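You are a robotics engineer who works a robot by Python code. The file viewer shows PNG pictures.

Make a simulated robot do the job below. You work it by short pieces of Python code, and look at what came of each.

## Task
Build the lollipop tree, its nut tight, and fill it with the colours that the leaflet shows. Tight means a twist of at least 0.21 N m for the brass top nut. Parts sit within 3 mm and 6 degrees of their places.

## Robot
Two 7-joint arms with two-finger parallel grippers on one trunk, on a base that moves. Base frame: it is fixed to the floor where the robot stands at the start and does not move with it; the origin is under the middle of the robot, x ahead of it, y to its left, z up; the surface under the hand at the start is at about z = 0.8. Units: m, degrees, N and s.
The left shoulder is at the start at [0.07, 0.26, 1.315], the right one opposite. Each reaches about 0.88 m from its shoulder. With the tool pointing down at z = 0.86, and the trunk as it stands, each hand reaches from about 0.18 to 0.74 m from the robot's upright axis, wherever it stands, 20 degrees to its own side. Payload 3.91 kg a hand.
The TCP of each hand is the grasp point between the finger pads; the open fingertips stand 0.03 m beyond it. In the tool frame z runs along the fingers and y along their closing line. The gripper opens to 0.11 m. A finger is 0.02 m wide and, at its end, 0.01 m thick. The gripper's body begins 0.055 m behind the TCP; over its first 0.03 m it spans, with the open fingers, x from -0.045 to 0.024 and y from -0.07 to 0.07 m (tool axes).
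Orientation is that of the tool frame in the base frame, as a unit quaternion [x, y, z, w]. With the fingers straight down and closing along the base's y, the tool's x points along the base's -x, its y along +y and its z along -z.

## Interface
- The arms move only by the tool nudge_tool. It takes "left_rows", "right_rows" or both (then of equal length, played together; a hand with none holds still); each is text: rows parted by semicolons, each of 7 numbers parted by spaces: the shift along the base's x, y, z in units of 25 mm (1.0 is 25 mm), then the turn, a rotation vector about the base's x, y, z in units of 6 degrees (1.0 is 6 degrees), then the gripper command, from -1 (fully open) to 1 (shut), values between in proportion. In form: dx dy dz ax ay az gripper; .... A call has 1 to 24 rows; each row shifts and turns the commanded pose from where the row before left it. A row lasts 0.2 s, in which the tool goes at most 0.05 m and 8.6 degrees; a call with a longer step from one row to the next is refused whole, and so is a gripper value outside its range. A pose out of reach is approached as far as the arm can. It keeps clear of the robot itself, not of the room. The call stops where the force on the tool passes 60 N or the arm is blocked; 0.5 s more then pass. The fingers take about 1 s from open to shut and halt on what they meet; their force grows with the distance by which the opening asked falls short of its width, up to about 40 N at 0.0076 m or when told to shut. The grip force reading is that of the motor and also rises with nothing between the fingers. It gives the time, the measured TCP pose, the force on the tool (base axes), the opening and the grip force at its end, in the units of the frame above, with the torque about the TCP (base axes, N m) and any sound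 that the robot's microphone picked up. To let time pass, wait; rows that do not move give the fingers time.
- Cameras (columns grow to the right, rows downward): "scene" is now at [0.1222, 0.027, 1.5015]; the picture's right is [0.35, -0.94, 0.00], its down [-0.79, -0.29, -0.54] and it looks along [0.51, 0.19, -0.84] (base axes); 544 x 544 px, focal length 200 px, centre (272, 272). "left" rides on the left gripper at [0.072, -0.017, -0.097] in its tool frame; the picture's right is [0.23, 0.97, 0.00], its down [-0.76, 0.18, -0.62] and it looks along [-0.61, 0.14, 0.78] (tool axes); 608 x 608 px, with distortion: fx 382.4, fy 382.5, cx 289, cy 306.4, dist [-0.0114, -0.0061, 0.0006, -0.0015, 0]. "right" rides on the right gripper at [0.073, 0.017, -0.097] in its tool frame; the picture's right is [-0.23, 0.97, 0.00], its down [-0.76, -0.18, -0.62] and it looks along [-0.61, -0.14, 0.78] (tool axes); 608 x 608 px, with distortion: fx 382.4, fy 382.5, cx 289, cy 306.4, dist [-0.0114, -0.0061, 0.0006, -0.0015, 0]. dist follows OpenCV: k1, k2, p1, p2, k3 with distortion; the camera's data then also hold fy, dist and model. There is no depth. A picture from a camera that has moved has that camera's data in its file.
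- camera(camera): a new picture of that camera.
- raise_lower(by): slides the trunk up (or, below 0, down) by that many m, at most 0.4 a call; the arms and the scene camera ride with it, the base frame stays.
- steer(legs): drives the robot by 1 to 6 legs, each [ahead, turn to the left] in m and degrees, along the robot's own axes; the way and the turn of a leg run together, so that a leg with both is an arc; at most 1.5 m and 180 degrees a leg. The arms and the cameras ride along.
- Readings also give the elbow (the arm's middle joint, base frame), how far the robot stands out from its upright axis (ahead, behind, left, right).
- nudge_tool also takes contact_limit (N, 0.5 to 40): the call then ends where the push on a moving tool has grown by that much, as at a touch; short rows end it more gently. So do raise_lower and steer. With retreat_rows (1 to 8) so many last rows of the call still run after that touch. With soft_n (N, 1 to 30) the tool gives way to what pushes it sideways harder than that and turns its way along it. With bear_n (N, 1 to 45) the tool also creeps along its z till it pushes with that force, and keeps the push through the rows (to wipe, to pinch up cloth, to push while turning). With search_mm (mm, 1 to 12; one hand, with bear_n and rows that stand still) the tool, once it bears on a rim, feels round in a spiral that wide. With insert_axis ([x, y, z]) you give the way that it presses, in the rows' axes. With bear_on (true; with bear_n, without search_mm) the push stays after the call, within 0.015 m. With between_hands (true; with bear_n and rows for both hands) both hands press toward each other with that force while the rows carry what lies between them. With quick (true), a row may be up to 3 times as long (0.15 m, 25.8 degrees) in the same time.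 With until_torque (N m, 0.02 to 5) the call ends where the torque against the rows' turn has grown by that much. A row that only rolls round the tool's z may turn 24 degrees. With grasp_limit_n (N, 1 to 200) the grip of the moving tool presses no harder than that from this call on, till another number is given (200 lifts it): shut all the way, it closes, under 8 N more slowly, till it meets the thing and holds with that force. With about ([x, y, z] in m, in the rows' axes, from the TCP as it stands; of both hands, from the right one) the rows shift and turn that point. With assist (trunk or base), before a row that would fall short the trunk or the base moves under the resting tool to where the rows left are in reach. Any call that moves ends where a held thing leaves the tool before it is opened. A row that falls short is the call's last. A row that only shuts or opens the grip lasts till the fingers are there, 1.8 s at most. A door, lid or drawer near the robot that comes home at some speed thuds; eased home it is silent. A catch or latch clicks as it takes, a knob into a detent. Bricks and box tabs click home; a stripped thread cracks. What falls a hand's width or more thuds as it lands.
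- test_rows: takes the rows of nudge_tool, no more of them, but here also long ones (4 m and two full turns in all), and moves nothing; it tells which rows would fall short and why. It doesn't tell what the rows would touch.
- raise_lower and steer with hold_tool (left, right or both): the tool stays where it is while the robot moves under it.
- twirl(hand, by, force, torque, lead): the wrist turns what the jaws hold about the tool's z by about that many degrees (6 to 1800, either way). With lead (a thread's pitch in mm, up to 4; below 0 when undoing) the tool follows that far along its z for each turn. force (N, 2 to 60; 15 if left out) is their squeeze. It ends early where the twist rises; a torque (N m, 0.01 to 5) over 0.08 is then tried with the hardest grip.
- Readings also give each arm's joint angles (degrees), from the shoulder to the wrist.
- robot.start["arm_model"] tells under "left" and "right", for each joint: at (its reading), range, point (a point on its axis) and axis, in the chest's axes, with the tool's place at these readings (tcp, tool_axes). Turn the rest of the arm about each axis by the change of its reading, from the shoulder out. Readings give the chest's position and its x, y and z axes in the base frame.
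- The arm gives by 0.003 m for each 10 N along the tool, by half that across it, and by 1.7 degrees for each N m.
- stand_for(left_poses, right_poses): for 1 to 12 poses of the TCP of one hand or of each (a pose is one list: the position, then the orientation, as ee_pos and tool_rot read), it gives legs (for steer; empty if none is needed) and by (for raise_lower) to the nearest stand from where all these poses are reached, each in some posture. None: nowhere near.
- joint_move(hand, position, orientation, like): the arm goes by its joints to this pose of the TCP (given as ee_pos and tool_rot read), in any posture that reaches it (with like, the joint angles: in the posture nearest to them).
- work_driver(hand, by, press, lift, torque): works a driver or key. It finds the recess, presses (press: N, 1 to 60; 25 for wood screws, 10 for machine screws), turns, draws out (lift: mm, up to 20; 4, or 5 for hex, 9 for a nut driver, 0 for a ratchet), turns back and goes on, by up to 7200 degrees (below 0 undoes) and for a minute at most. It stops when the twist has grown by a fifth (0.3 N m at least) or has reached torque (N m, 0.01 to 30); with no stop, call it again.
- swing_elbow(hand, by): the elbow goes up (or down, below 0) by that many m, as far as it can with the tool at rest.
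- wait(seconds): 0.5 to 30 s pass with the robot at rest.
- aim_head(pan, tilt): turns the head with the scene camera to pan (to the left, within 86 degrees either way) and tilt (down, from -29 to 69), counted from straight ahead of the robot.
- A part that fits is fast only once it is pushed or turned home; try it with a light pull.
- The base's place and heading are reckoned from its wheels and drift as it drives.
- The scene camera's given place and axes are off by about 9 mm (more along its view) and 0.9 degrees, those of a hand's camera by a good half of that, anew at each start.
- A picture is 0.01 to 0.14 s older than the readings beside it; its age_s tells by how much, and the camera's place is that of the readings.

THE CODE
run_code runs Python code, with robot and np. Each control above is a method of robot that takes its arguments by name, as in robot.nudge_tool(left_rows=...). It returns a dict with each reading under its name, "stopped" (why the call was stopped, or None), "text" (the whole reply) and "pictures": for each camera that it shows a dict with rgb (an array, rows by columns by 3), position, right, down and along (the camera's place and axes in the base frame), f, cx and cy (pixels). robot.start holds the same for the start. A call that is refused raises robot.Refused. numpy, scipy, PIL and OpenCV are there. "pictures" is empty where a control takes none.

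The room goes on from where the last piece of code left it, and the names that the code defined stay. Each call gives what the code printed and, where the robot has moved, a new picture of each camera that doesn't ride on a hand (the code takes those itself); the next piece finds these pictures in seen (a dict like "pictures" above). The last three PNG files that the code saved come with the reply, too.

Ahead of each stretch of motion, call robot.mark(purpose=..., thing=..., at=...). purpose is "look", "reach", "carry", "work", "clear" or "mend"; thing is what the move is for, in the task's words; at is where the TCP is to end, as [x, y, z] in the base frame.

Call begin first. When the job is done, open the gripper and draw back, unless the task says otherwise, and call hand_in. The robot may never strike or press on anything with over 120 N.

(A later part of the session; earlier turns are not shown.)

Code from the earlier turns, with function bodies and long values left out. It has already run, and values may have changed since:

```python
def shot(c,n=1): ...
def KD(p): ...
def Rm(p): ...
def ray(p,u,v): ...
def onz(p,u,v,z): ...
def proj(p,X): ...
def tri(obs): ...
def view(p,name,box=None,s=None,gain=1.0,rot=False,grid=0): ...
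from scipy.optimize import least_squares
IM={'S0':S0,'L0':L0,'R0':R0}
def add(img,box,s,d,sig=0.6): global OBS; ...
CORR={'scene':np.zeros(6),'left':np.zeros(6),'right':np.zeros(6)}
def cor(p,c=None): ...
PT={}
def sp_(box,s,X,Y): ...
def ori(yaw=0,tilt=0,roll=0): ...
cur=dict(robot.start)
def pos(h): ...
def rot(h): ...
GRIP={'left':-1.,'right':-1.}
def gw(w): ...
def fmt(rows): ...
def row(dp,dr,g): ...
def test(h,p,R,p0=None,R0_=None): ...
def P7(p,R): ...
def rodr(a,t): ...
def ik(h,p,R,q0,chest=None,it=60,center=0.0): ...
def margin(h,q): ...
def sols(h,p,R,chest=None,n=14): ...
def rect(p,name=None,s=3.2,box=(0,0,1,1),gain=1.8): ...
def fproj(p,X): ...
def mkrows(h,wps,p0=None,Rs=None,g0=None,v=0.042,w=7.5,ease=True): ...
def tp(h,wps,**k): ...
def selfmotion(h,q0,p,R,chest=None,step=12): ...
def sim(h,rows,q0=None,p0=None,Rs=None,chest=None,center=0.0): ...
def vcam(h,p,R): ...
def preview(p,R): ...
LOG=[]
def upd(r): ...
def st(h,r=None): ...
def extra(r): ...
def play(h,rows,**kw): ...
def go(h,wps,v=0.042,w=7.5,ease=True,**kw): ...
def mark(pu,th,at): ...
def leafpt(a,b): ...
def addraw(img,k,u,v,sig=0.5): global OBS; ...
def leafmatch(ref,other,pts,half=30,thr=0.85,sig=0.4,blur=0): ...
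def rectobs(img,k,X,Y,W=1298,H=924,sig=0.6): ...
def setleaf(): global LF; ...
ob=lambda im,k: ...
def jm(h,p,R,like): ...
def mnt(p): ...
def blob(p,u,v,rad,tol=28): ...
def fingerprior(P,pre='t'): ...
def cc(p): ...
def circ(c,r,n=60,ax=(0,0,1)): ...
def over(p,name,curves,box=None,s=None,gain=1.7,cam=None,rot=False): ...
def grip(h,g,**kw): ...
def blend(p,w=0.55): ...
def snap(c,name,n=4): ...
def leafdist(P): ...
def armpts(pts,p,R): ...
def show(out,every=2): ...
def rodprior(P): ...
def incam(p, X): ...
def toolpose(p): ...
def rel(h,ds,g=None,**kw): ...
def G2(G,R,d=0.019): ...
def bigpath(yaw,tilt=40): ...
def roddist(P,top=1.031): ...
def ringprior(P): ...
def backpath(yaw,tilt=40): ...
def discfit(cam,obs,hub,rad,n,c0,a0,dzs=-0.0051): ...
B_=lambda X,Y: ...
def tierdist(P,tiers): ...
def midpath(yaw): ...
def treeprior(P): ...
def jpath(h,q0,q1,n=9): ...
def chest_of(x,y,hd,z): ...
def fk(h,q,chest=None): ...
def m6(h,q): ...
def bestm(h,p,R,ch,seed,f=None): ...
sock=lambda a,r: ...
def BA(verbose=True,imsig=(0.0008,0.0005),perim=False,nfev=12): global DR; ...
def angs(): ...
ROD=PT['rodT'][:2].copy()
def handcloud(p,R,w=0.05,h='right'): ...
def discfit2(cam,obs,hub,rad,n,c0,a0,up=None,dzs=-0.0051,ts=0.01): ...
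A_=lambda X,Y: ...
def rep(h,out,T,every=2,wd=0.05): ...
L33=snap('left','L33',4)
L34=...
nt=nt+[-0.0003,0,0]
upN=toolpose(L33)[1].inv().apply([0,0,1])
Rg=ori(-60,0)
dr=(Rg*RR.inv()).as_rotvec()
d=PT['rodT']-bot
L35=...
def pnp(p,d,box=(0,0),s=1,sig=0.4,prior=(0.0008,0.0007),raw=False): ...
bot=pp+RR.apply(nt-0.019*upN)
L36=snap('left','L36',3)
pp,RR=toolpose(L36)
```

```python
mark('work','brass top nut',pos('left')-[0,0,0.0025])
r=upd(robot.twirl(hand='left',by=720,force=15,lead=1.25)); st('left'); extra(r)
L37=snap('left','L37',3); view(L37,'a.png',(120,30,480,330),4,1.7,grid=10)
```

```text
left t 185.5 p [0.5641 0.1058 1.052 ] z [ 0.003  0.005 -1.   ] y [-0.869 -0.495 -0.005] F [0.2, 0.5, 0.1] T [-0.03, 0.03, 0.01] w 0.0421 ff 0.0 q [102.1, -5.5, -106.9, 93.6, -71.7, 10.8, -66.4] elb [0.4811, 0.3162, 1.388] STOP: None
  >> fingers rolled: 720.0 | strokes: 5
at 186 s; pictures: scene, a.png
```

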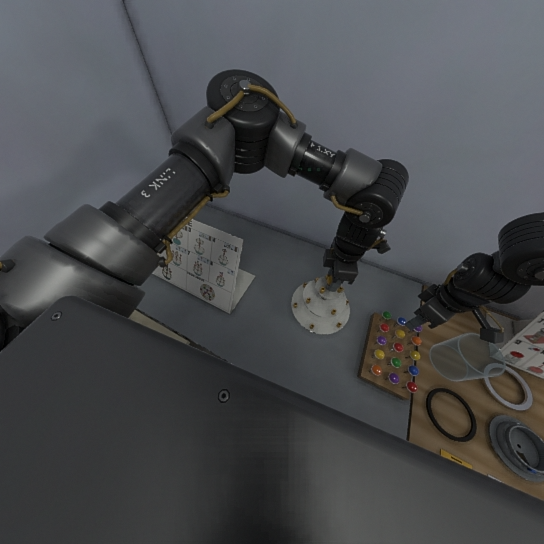

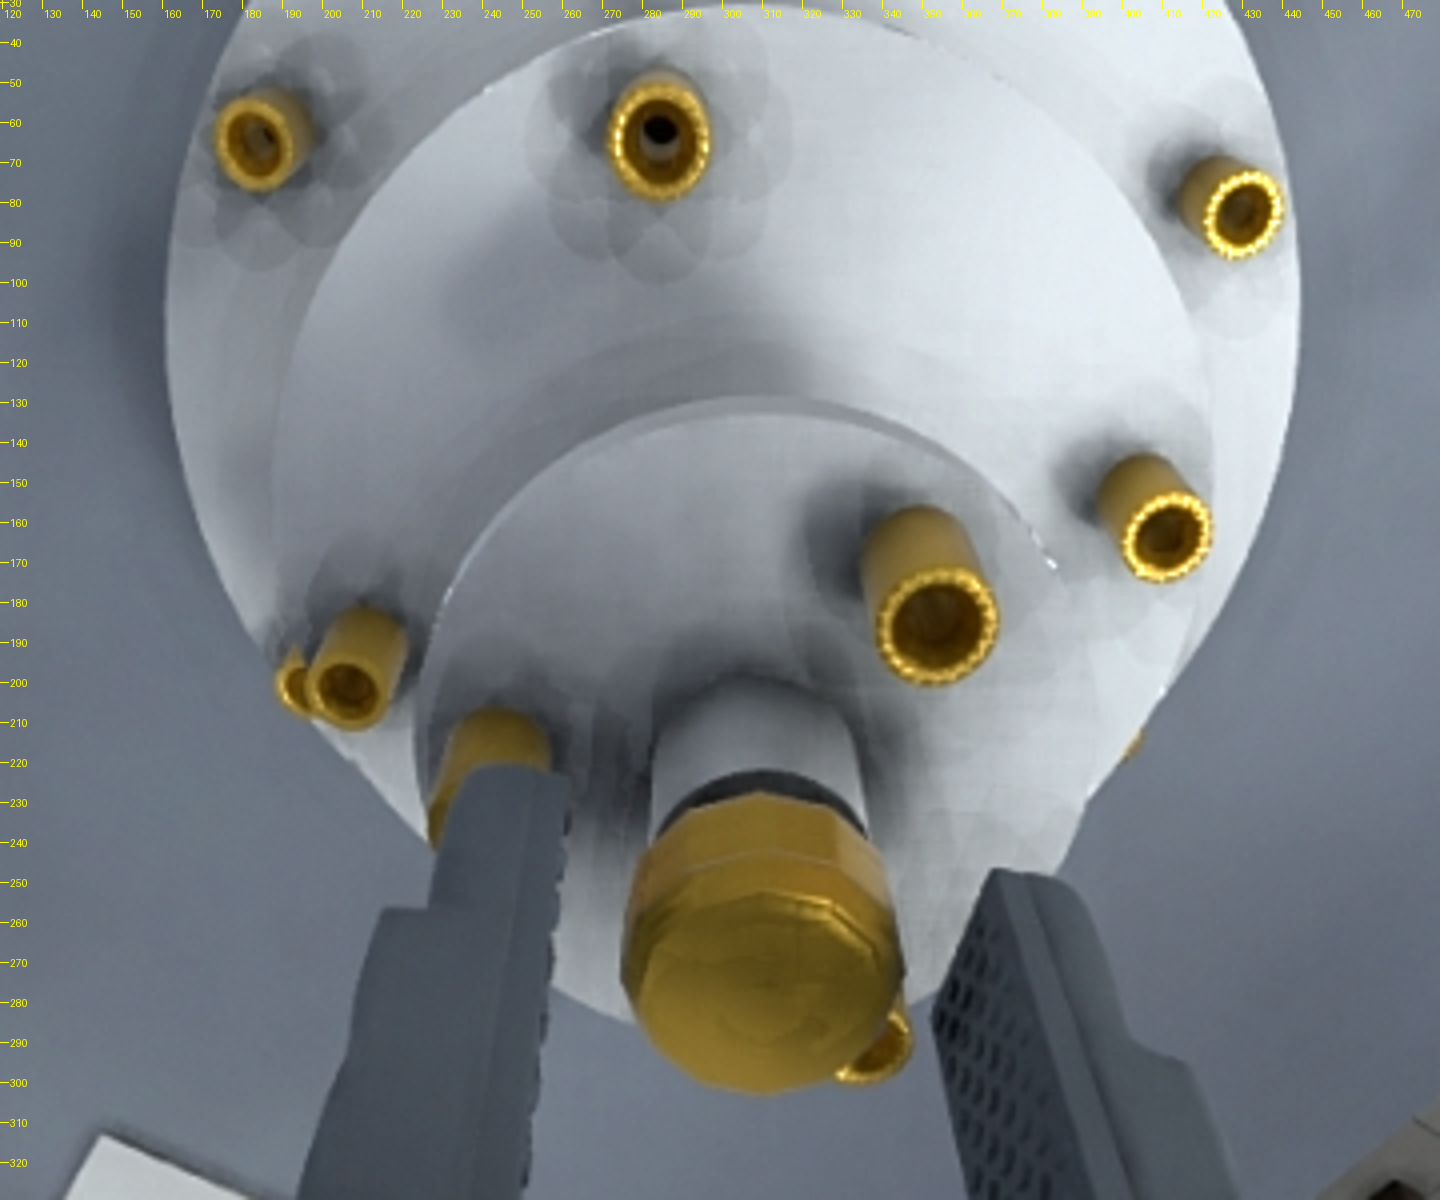

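```python
pnp(L36,{'B3':(259,149),'B1':(1230,220),'M1':(652,147),'M0':(1148,534),'M2':(346,688),'S1':(629,596)},(120,30),4)
pnp(L37,{'B0':(254,143),'B4':(1243,214),'M3':(659,141),'M2':(1166,537),'M0':(348,693),'S2':(937,626)},(120,30),4)
from PIL import ImageDraw
def nutcurves(z): 
    c=np.r_[ROD,z]; return [circ(c,.0115),circ(c-[0,0,.0045],.0138),circ(c-[0,0,.0137],.0138),circ(np.r_[ROD,1.0165],.012)]
ROD=PT['rodT'][:2].copy()
over(L36,'a.png',nutcurves(1.0402),(250,180,370,320),8); over(L37,'b.png',nutcurves(1.0402),(250,180,370,320),8)
for p in (L36,L37): print(toolpose(p)[0])
```

```text
pnp shift [-0.9  0.3  0.9] res {'M0': [0.7, 0.3]} n 6
pnp shift [-0.4  0.3  0.4] res {'B0': [0.5, 1.2], 'M3': [-0.9, -0.0]} n 6
[0.5632 0.1065 1.0565]
[0.5633 0.106  1.0524]
at 186 s; pictures: a.png, b.png
```

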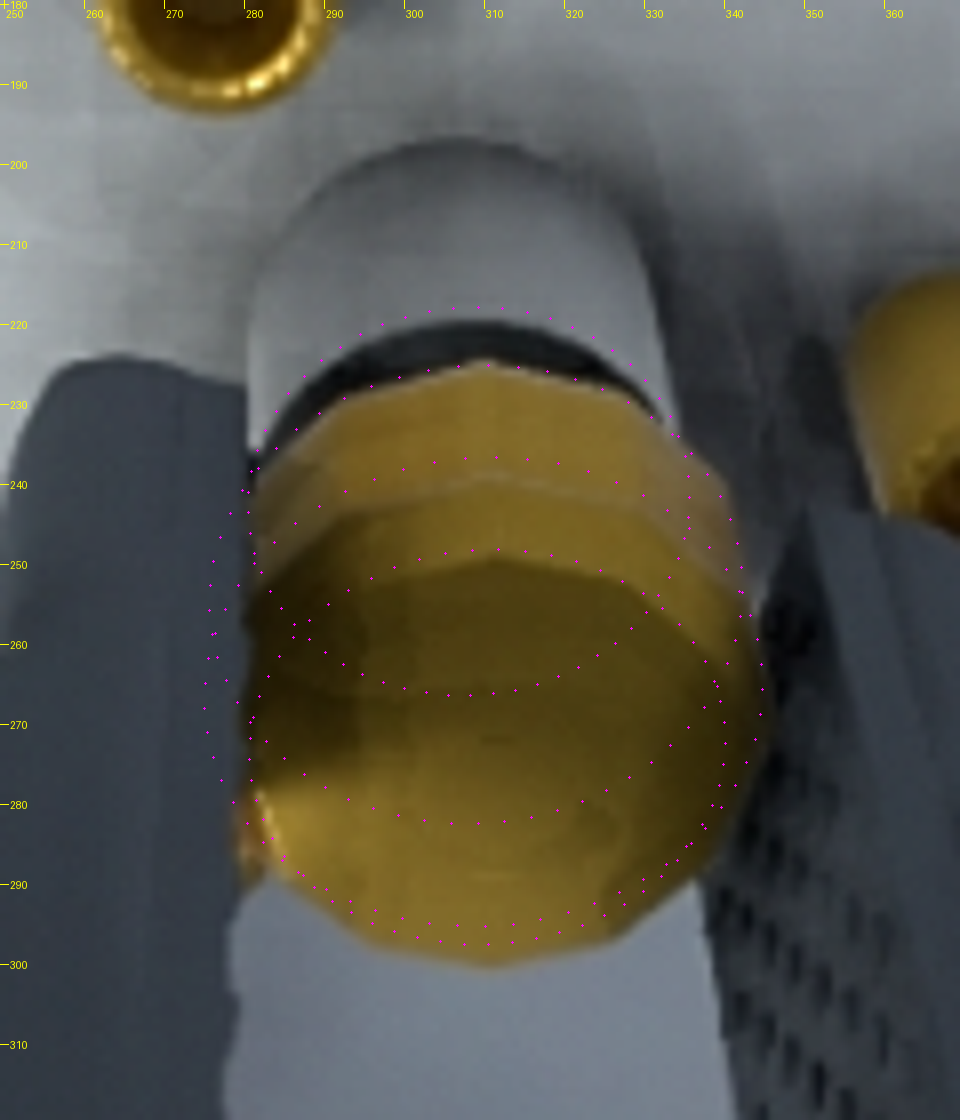

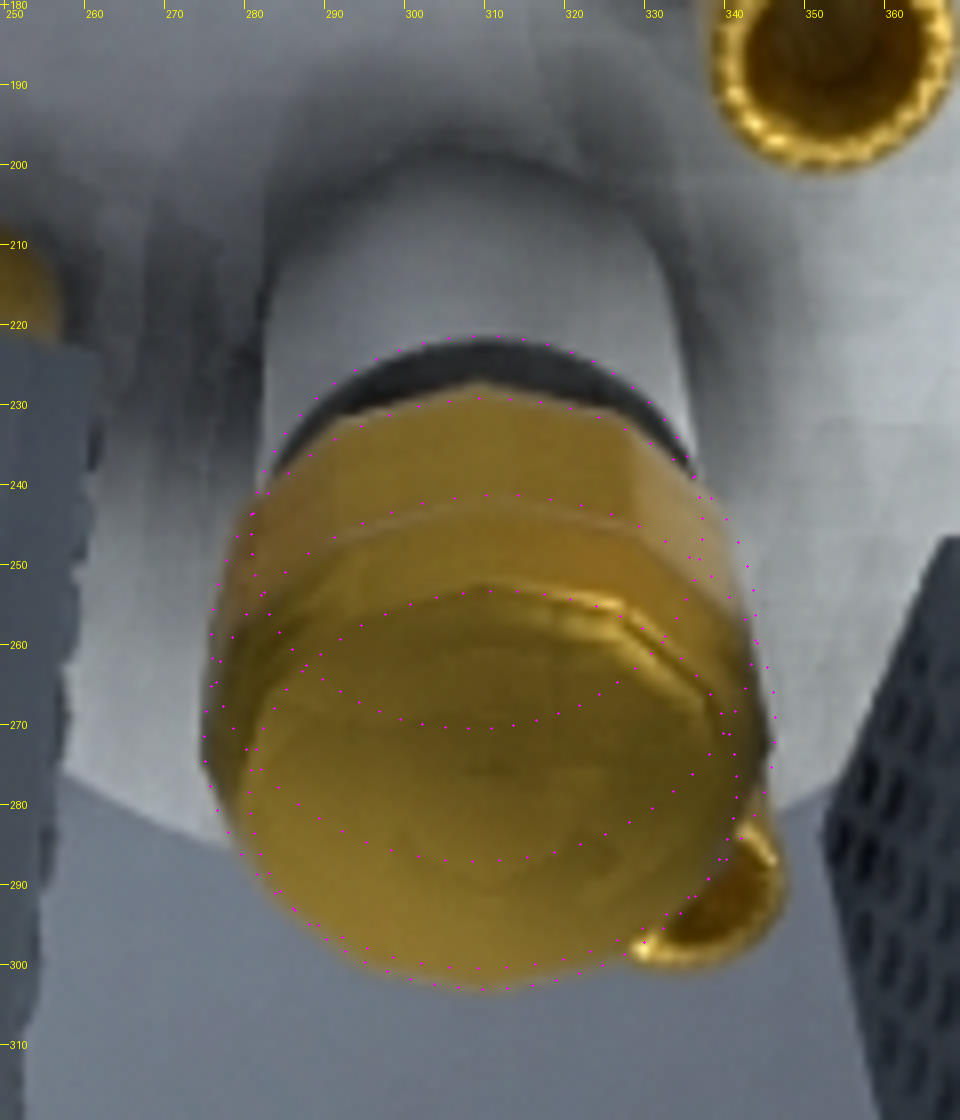

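```python
GRIP['left']=gw(0.042)
def roll(h,deg,n,g,dz=0,**kw):
    ax=np.array([0,0,-1.]); return play(h,[row([0,0,dz/n],np.radians(deg/n)*ax,g)]*n,**kw)
mark('mend','brass top nut',pos('left'))
roll('left',-210,9,gw(0.038),dz=0.002)
grip('left',1,grasp_limit_n=20)
mark('work','brass top nut',pos('left')-[0,0,0.001])
r=roll('left',300,15,1,bear_n=7,until_torque=0.15)
L38=snap('left','L38',3); view(L38,'a.png',(250,180,370,320),8,1.7,grid=10)
```

```text
left t 187.8 p [0.5644 0.1065 1.0555] z [ 0.005 -0.004 -1.   ] y [ 0.507  0.862 -0.   ] F [-0.3, -0.4, 0.0] T [0.0, 0.04, 0.0] w 0.0383 ff 0.0 q [102.6, -5.0, -106.5, 94.2, -71.4, 10.9, 143.6] elb [0.4801, 0.3185, 1.3887] STOP: None
  >> left joints allow a turn about the tool's z of: [280.0, -30.0]
left t 189.1 p [0.5648 0.1065 1.0552] z [ 0.  0. -1.] y [0.506 0.863 0.   ] F [0.8, 1.3, 1.3] T [0.12, -0.1, -0.07] w 0.0269 ff 19.7 q [102.5, -5.1, -106.5, 93.9, -71.4, 11.2, 143.5] elb [0.4808, 0.3198, 1.3857] STOP: None
  >> left joints allow a turn about the tool's z of: [280.0, -30.0]
left t 192.6 p [0.5644 0.1073 1.0533] z [ 0.006 -0.    -1.   ] y [-0.493  0.87  -0.003] F [2.7, 1.7, 5.6] T [0.03, 0.0, 0.05] w 0.0269 ff 19.7 q [123.5, -17.3, -139.0, 99.2, -27.6, 23.3, -140.1] elb [0.4437, 0.2367, 1.4889] STOP: None
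  >> left joints allow a turn about the tool's z of: [20.0, -330.0]
at 193 s; pictures: scene, a.png
```

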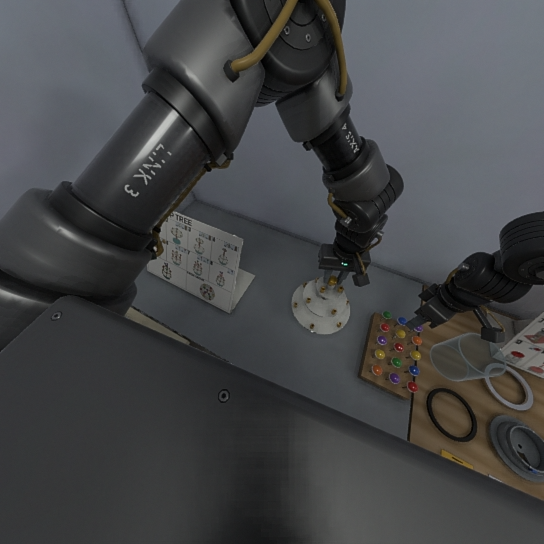

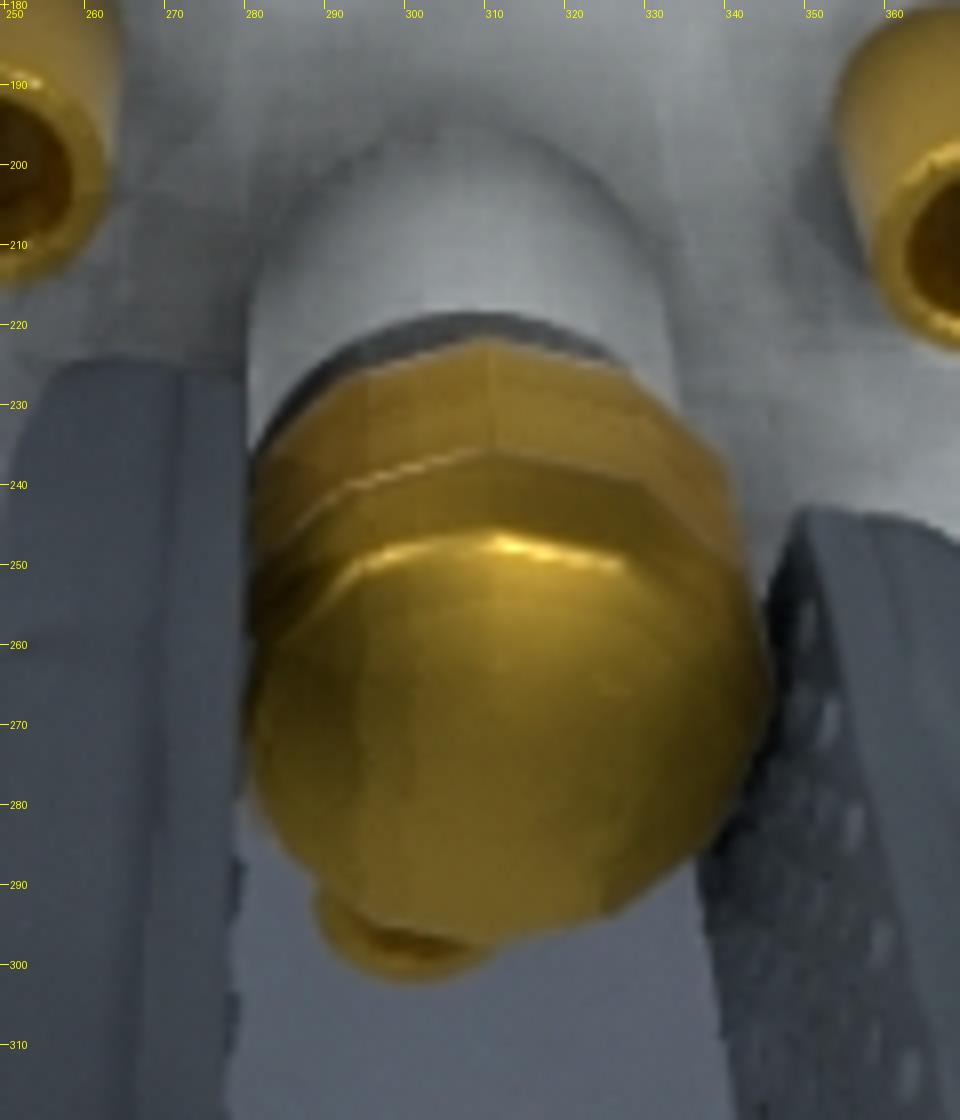

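```python
print(GRIP, pos('left'), pos('right'))
print(cur.keys())
```

```text
{'left': 1, 'right': np.float64(0.23636363636363633)} [0.5644 0.1073 1.0533] [ 0.6006 -0.1275  1.0307]
dict_keys(['stopped', 'text', 'clock', 'left_ee_pos', 'left_tool_rot', 'left_contact_force', 'left_ft_torque', 'left_grip_width', 'left_finger_force', 'left_joint angles', 'left_elbow', 'right_ee_pos', 'right_tool_rot', 'right_contact_force', 'right_ft_torque', 'right_grip_width', 'right_finger_force', 'right_joint angles', 'right_elbow', 'trunk travel left (down, up)', 'robot x, y, heading', 'stands out', 'chest position', 'chest axes', 'head pan, tilt', 'pictures', 'arm_model', "left joints allow a turn about the tool's z of", 'left_mean force', 'right_mean force', 'stopped in row 3 (left hand)', 'stopped in row 2 (left hand)', "right joints allow a turn about the tool's z of", 'stopped in row 2 (right hand)', 'stopped in row 6 (left hand)', 'stopped in row 4 (left hand)', 'stopped in row 5 (left hand)', 'fingers rolled', 'strokes'])
at 193 s; pictures: none, as the robot has not moved
```

```python
p=snap('left','L39',6); view(p,'a.png',s=2,gain=1.0)
s=snap('scene','S39',4); view(s,'b.png',s=2)
p2=snap('right','R9',4); view(p2,'c.png',s=2)
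print(cur['text'])
```

```text
clock: 192.6
left_ee_pos: [0.5644, 0.1073, 1.0533]
left_tool_rot: [-0.255, 0.967, -0.001, 0.003]
left_contact_force: [2.7, 1.7, 5.6]
left_ft_torque: [0.03, 0.0, 0.05]
left_grip_width: 0.0269
left_finger_force: 19.7
left_joint angles: [123.5, -17.3, -139.0, 99.2, -27.6, 23.3, -140.1]
left_elbow: [0.4437, 0.2367, 1.4889]
right_ee_pos: [0.6006, -0.1275, 1.0307]
right_tool_rot: [-0.564, 0.826, 0.002, 0.0]
right_contact_force: [1.5, -0.6, 1.4]
right_ft_torque: [-0.01, 0.02, -0.02]
right_grip_width: 0.0419
right_finger_force: 0.1
right_joint angles: [103.6, 39.3, -115.3, 123.4, -70.3, 0.0, 118.1]
right_elbow: [0.5965, -0.3481, 1.3744]
left joints allow a turn about the tool's z of: [20.0, -330.0]
trunk travel left (down, up): [-0.827, 0.113]
robot x, y, heading: [0.1118, 0.0151, 15.0]
stands out: [0.513, 0.284, 0.332, 0.554]
chest position: [0.1095, 0.0132, 1.3144]
chest axes: [[0.9653, 0.2612, -0.0001], [-0.2612, 0.9653, -0.0004], [0.0, 0.0004, 1.0]]
head pan, tilt: [20.4, 57.2]
at 193 s; pictures: a.png, b.png, c.png
```

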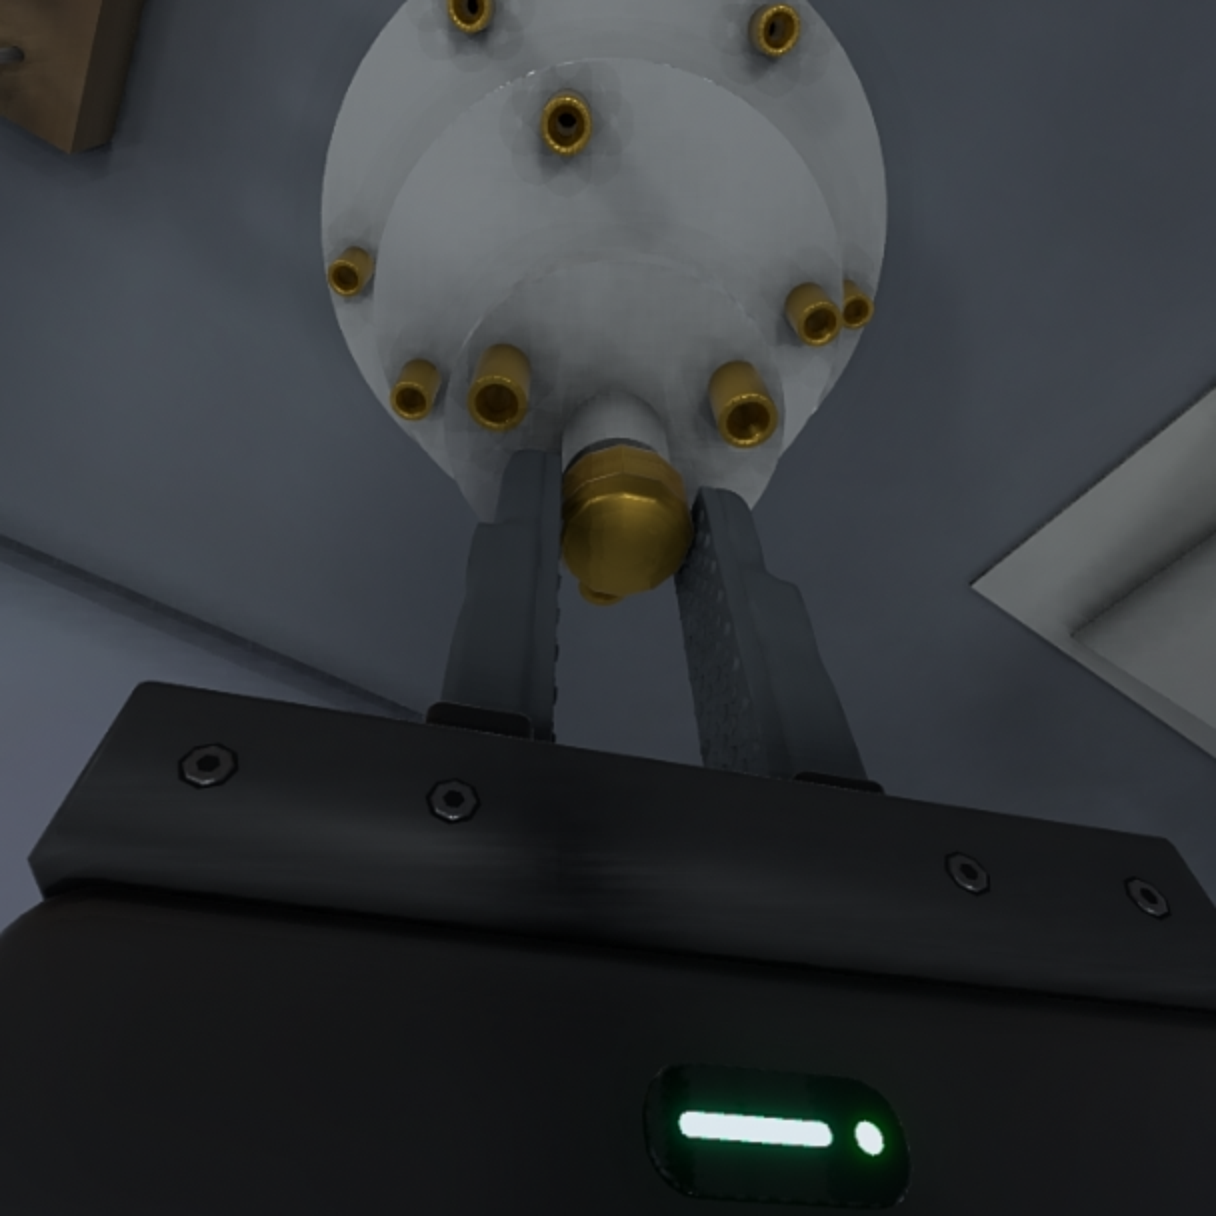

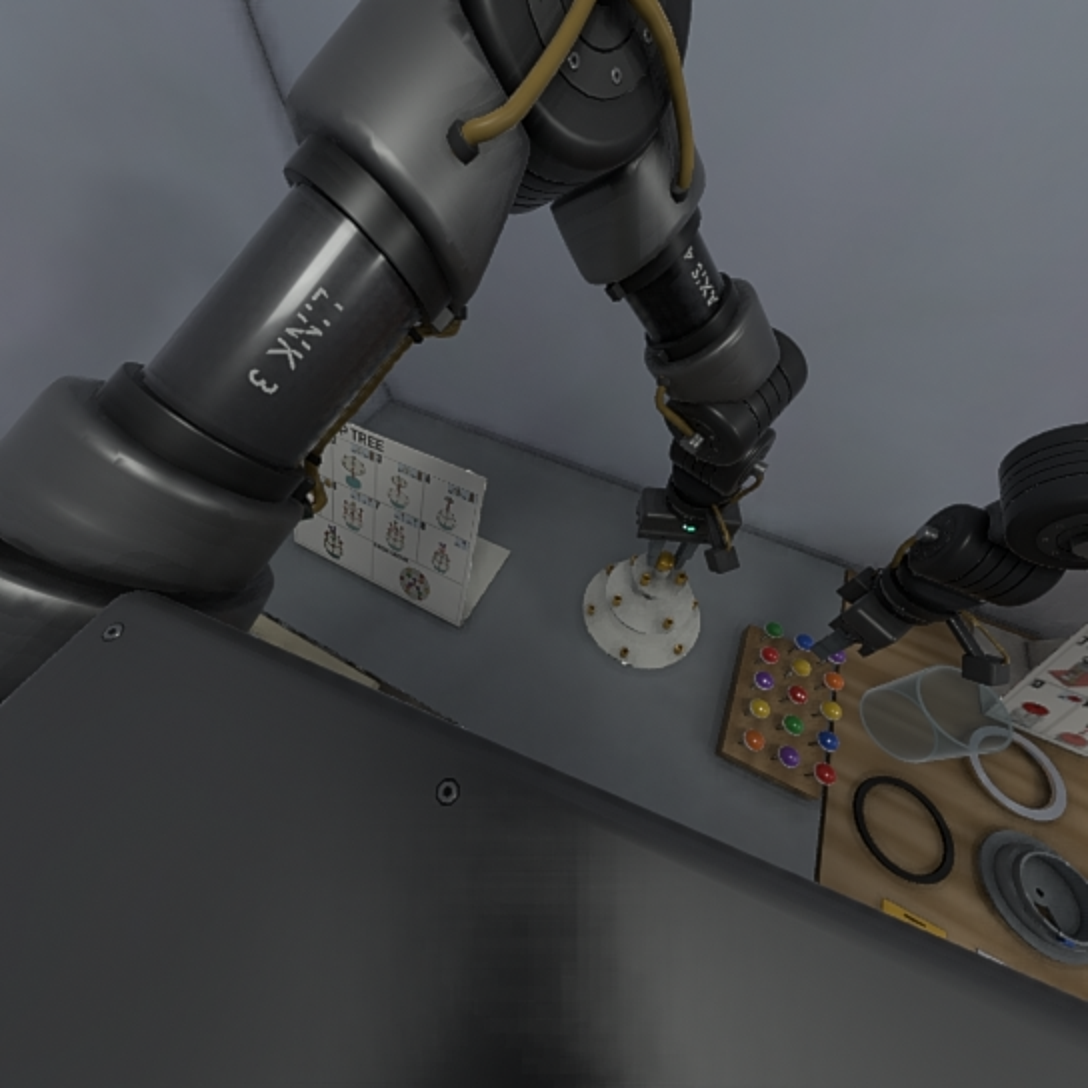

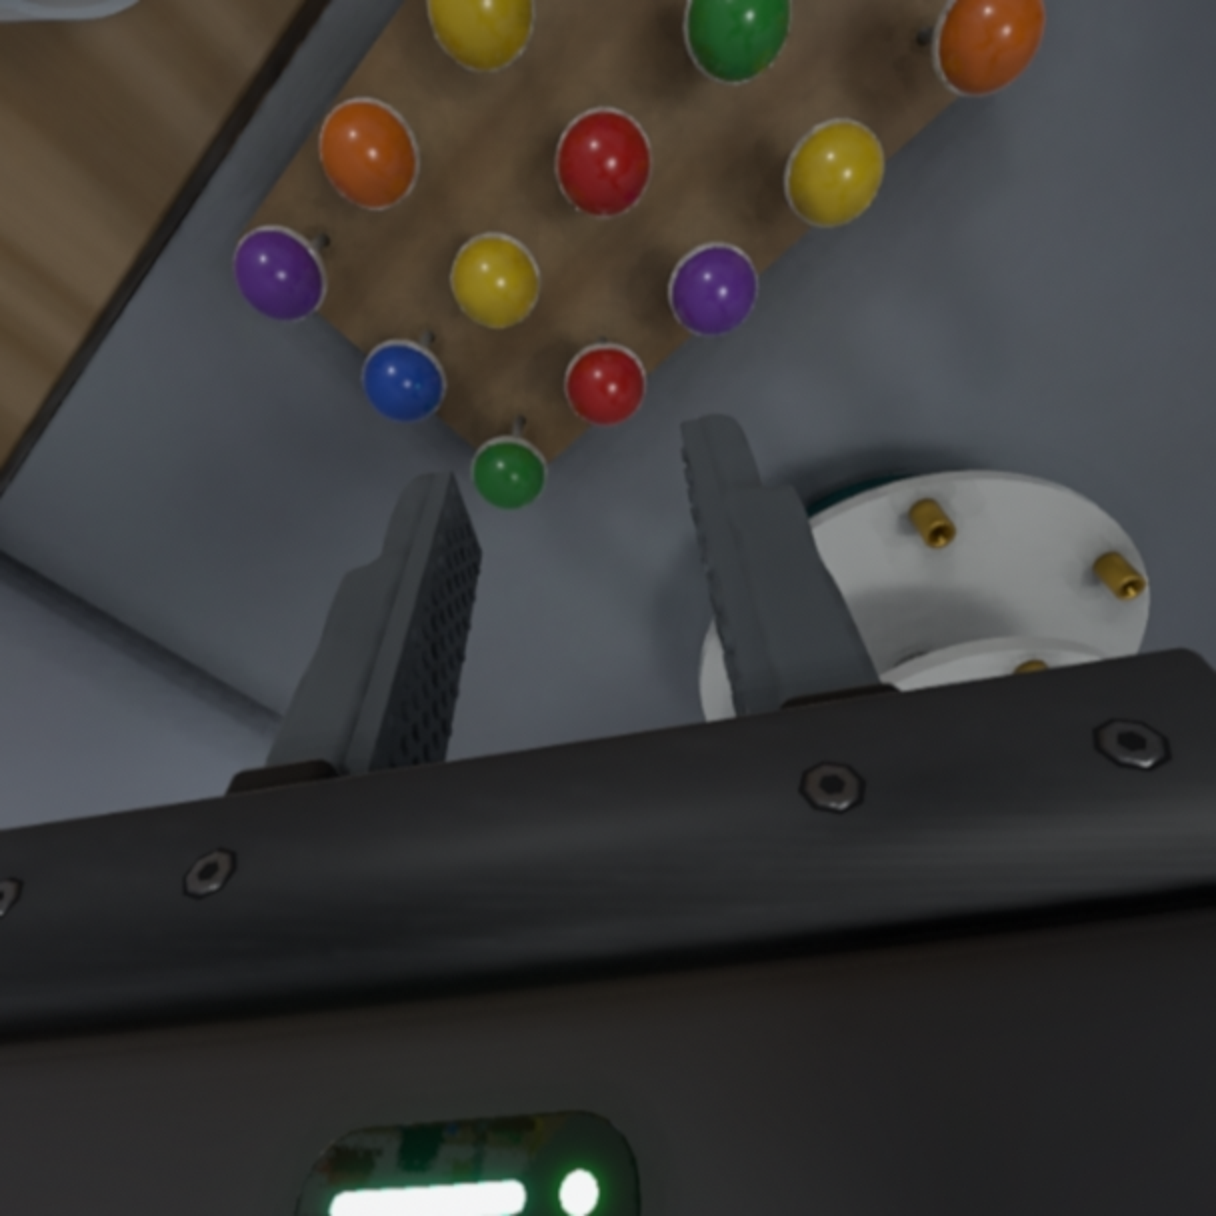

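```python
for l in LOG[-7:]:
    print({k:l[k] for k in l if k in('clock','left_ee_pos','left_contact_force','left_ft_torque','left_grip_width','left_finger_force','stopped','left_joint angles')})
    t=[x for x in l['text'].split('\n') if not x.startswith(('clock','left_','right_','trunk travel','robot x','stands out','chest','head pan'))]
    print('   ',t)
view(IM['L39'],'a.png',box=(260,180,360,310),s=9,gain=1.8,grid=10)
print([k for k in IM if k.startswith('L3')])
view(IM['L37'],'b.png',box=(260,180,360,310),s=9,gain=1.8,grid=10)
```

```text
{'stopped': None, 'clock': 140.9, 'left_ee_pos': [0.5619, 0.1048, 1.0798], 'left_contact_force': [-0.4, -0.6, -1.1], 'left_ft_torque': [0.05, -0.04, -0.01], 'left_grip_width': 0.0271, 'left_finger_force': 17.5, 'left_joint angles': [107.9, -5.4, -109.0, 96.1, -67.3, 15.2, 116.6]}
    ["left joints allow a turn about the tool's z of: [250.0, -60.0]"]
{'stopped': "stopped in row 4 (left hand): the force on the tool changed by as much as was asked; the commanded pose now lies on the row's line, as far along as the tool got", 'clock': 142.4, 'left_ee_pos': [0.5653, 0.1068, 1.0649], 'left_contact_force': [-0.3, 0.1, -0.9], 'left_ft_torque': [-0.01, 0.01, 0.05], 'left_grip_width': 0.0271, 'left_finger_force': 17.3, 'left_joint angles': [106.1, -5.8, -110.2, 94.6, -67.1, 14.3, 115.2]}
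    ["left joints allow a turn about the tool's z of: [240.0, -60.0]", "stopped in row 4 (left hand): the force on the tool changed by as much as was asked; the commanded pose now lies on the row's line, as far along as the tool got"]
{'stopped': "stopped in row 5 (left hand): the force on the tool changed by as much as was asked; the commanded pose now lies on the row's line, as far along as the tool got", 'clock': 144.1, 'left_ee_pos': [0.5643, 0.1061, 1.0549], 'left_contact_force': [0.1, -0.4, -0.3], 'left_ft_torque': [-0.02, 0.05, -0.02], 'left_grip_width': 0.0271, 'left_finger_force': 17.5, 'left_joint angles': [105.0, -6.0, -110.6, 94.5, -66.9, 13.2, 115.3]}
    ["left joints allow a turn about the tool's z of: [240.0, -60.0]", "stopped in row 5 (left hand): the force on the tool changed by as much as was asked; the commanded pose now lies on the row's line, as far along as the tool got"]
{'stopped': None, 'clock': 185.5, 'left_ee_pos': [0.5641, 0.1058, 1.052], 'left_contact_force': [0.2, 0.5, 0.1], 'left_ft_torque': [-0.03, 0.03, 0.01], 'left_grip_width': 0.0421, 'left_finger_force': 0.0, 'left_joint angles': [102.1, -5.5, -106.9, 93.6, -71.7, 10.8, -66.4]}
    ['fingers rolled: 720.0', 'strokes: 5']
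{'stopped': None, 'clock': 187.8, 'left_ee_pos': [0.5644, 0.1065, 1.0555], 'left_contact_force': [-0.3, -0.4, 0.0], 'left_ft_torque': [0.0, 0.04, 0.0], 'left_grip_width': 0.0383, 'left_finger_force': 0.0, 'left_joint angles': [102.6, -5.0, -106.5, 94.2, -71.4, 10.9, 143.6]}
    ["left joints allow a turn about the tool's z of: [280.0, -30.0]"]
{'stopped': None, 'clock': 189.1, 'left_ee_pos': [0.5648, 0.1065, 1.0552], 'left_contact_force': [0.8, 1.3, 1.3], 'left_ft_torque': [0.12, -0.1, -0.07], 'left_grip_width': 0.0269, 'left_finger_force': 19.7, 'left_joint angles': [102.5, -5.1, -106.5, 93.9, -71.4, 11.2, 143.5]}
    ["left joints allow a turn about the tool's z of: [280.0, -30.0]"]
{'stopped': None, 'clock': 192.6, 'left_ee_pos': [0.5644, 0.1073, 1.0533], 'left_contact_force': [2.7, 1.7, 5.6], 'left_ft_torque': [0.03, 0.0, 0.05], 'left_grip_width': 0.0269, 'left_finger_force': 19.7, 'left_joint angles': [123.5, -17.3, -139.0, 99.2, -27.6, 23.3, -140.1]}
    ["left joints allow a turn about the tool's z of: [20.0, -330.0]"]
['L3', 'L30', 'L31', 'L32', 'L33', 'L34', 'L35', 'L36', 'L37', 'L38', 'L39']
at 193 s; pictures: a.png, b.png
```

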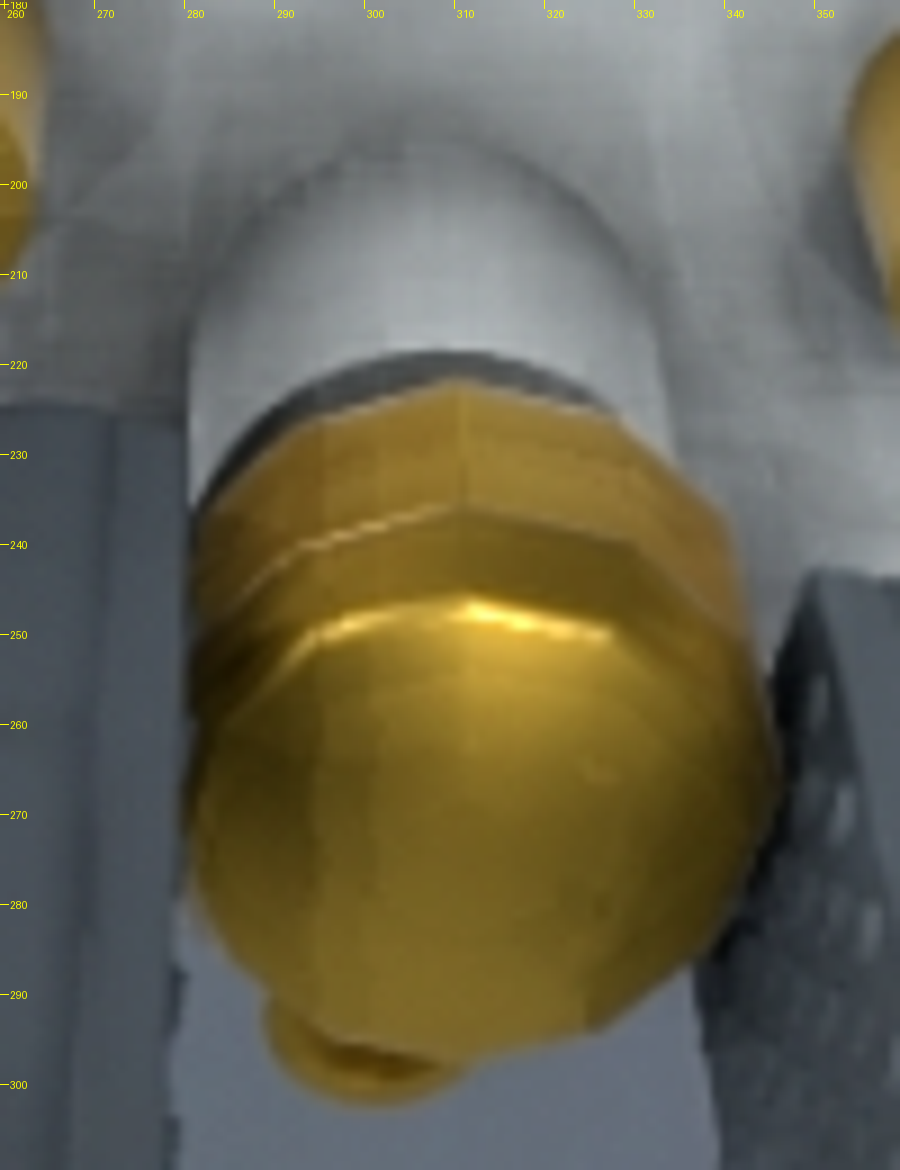

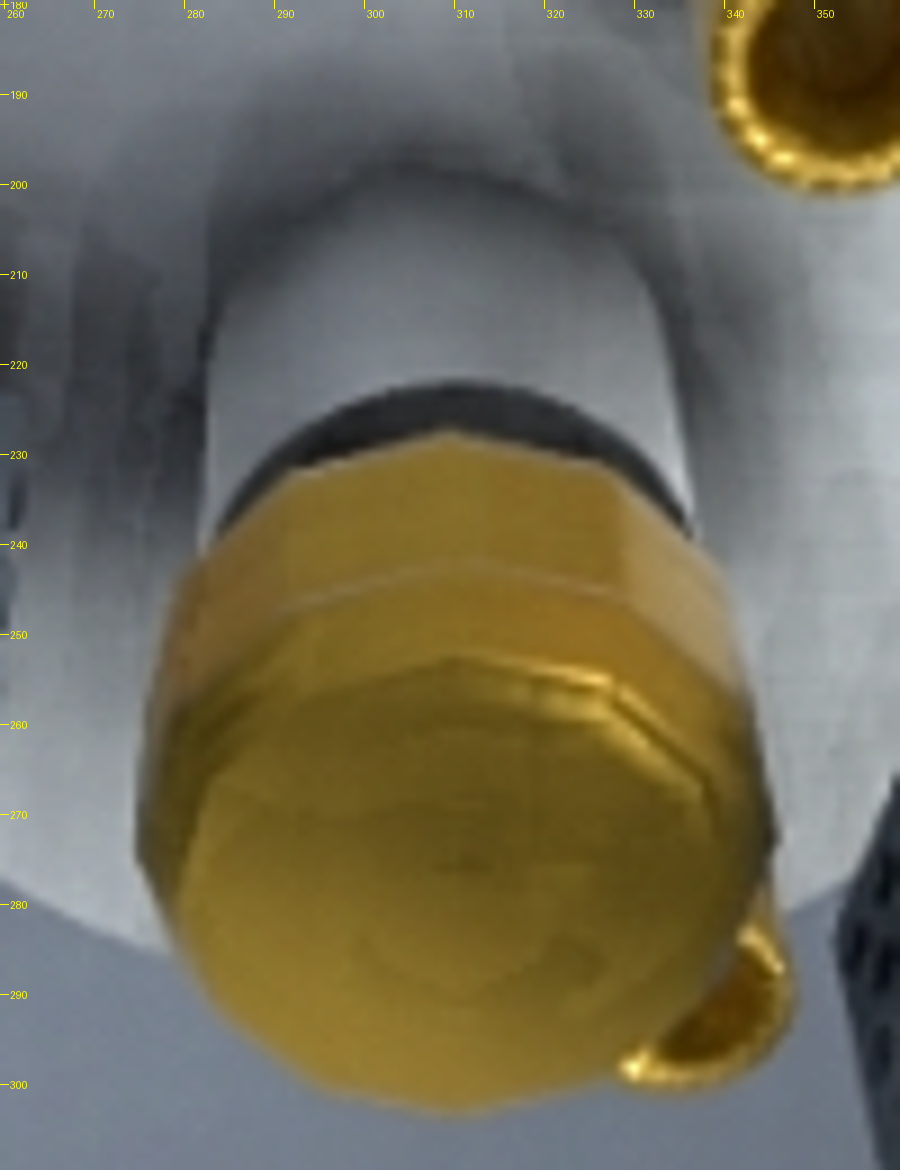

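```python
def stroke(back,fwd,tgt,lim=20,tq=0.15,n_f=None,bear=7):
    mark('work','brass top nut',tgt)
    g=gw(0.037)
    grip('left',g)
    d=np.array(tgt)-pos('left')
    n=int(np.ceil(back/23.5))
    rows=[row(d,np.zeros(3),g)]+[row(np.zeros(3),np.radians(back/n)*np.array([0,0,1.]),g)]*n
    play('left',rows)
    pa=snap('left','Lopen',4)
    grip('left',1,grasp_limit_n=lim)
    n=n_f or int(np.ceil(fwd/20))
    r=roll('left',fwd,n,1,bear_n=bear,until_torque=tq)
    return r
r=stroke(300,300,(0.5640,0.1061,1.0515))
p=snap('left','L40',6); IM['L40o']=IM['Lopen']
view(IM['L40o'],'a.png',box=(260,180,360,310),s=7,gain=1.8,grid=10)
view(p,'b.png',box=(260,180,360,310),s=7,gain=1.8,grid=10)
view(p,'c.png',s=2)
```

```text
left t 193.8 p [0.5646 0.1071 1.0532] z [ 0.008  0.002 -1.   ] y [-0.491  0.871 -0.002] F [-0.3, 0.0, -0.3] T [-0.05, 0.02, 0.0] w 0.0367 ff 0.0 q [123.5, -17.3, -139.1, 99.3, -27.6, 23.2, -140.3] elb [0.4389, 0.2398, 1.4891] STOP: None
  >> left joints allow a turn about the tool's z of: [20.0, -330.0]
left t 197.3 p [0.5636 0.1045 1.0503] z [ 0.001 -0.004 -1.   ] y [ 0.506  0.863 -0.003] F [-0.3, 1.2, -0.4] T [-0.01, 0.04, -0.01] w 0.0367 ff 0.1 q [103.6, -5.6, -109.3, 94.4, -68.2, 11.9, 144.5] elb [0.4794, 0.3137, 1.3929] STOP: None
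  >> left joints allow a turn about the tool's z of: [250.0, -30.0]
left t 198.3 p [0.5644 0.106  1.0493] z [ 0.001 -0.002 -1.   ] y [ 0.504  0.864 -0.001] F [2.7, 2.1, 1.3] T [-0.02, 0.01, 0.05] w 0.0273 ff 18.7 q [103.6, -5.6, -109.3, 94.4, -68.3, 11.8, 144.6] elb [0.4811, 0.3157, 1.3936] STOP: None
  >> left joints allow a turn about the tool's z of: [250.0, -30.0]
left t 201.8 p [0.5645 0.1066 1.0481] z [ 0.006  0.002 -1.   ] y [-0.493  0.87  -0.002] F [0.9, 2.9, 3.4] T [0.06, -0.08, 0.04] w 0.0274 ff 18.0 q [124.2, -19.3, -142.2, 99.2, -23.5, 23.4, -138.5] elb [0.439, 0.2264, 1.4927] STOP: None
  >> left joints allow a turn about the tool's z of: [0.0, -330.0]
at 202 s; pictures: scene, a.png, b.png, c.png
```

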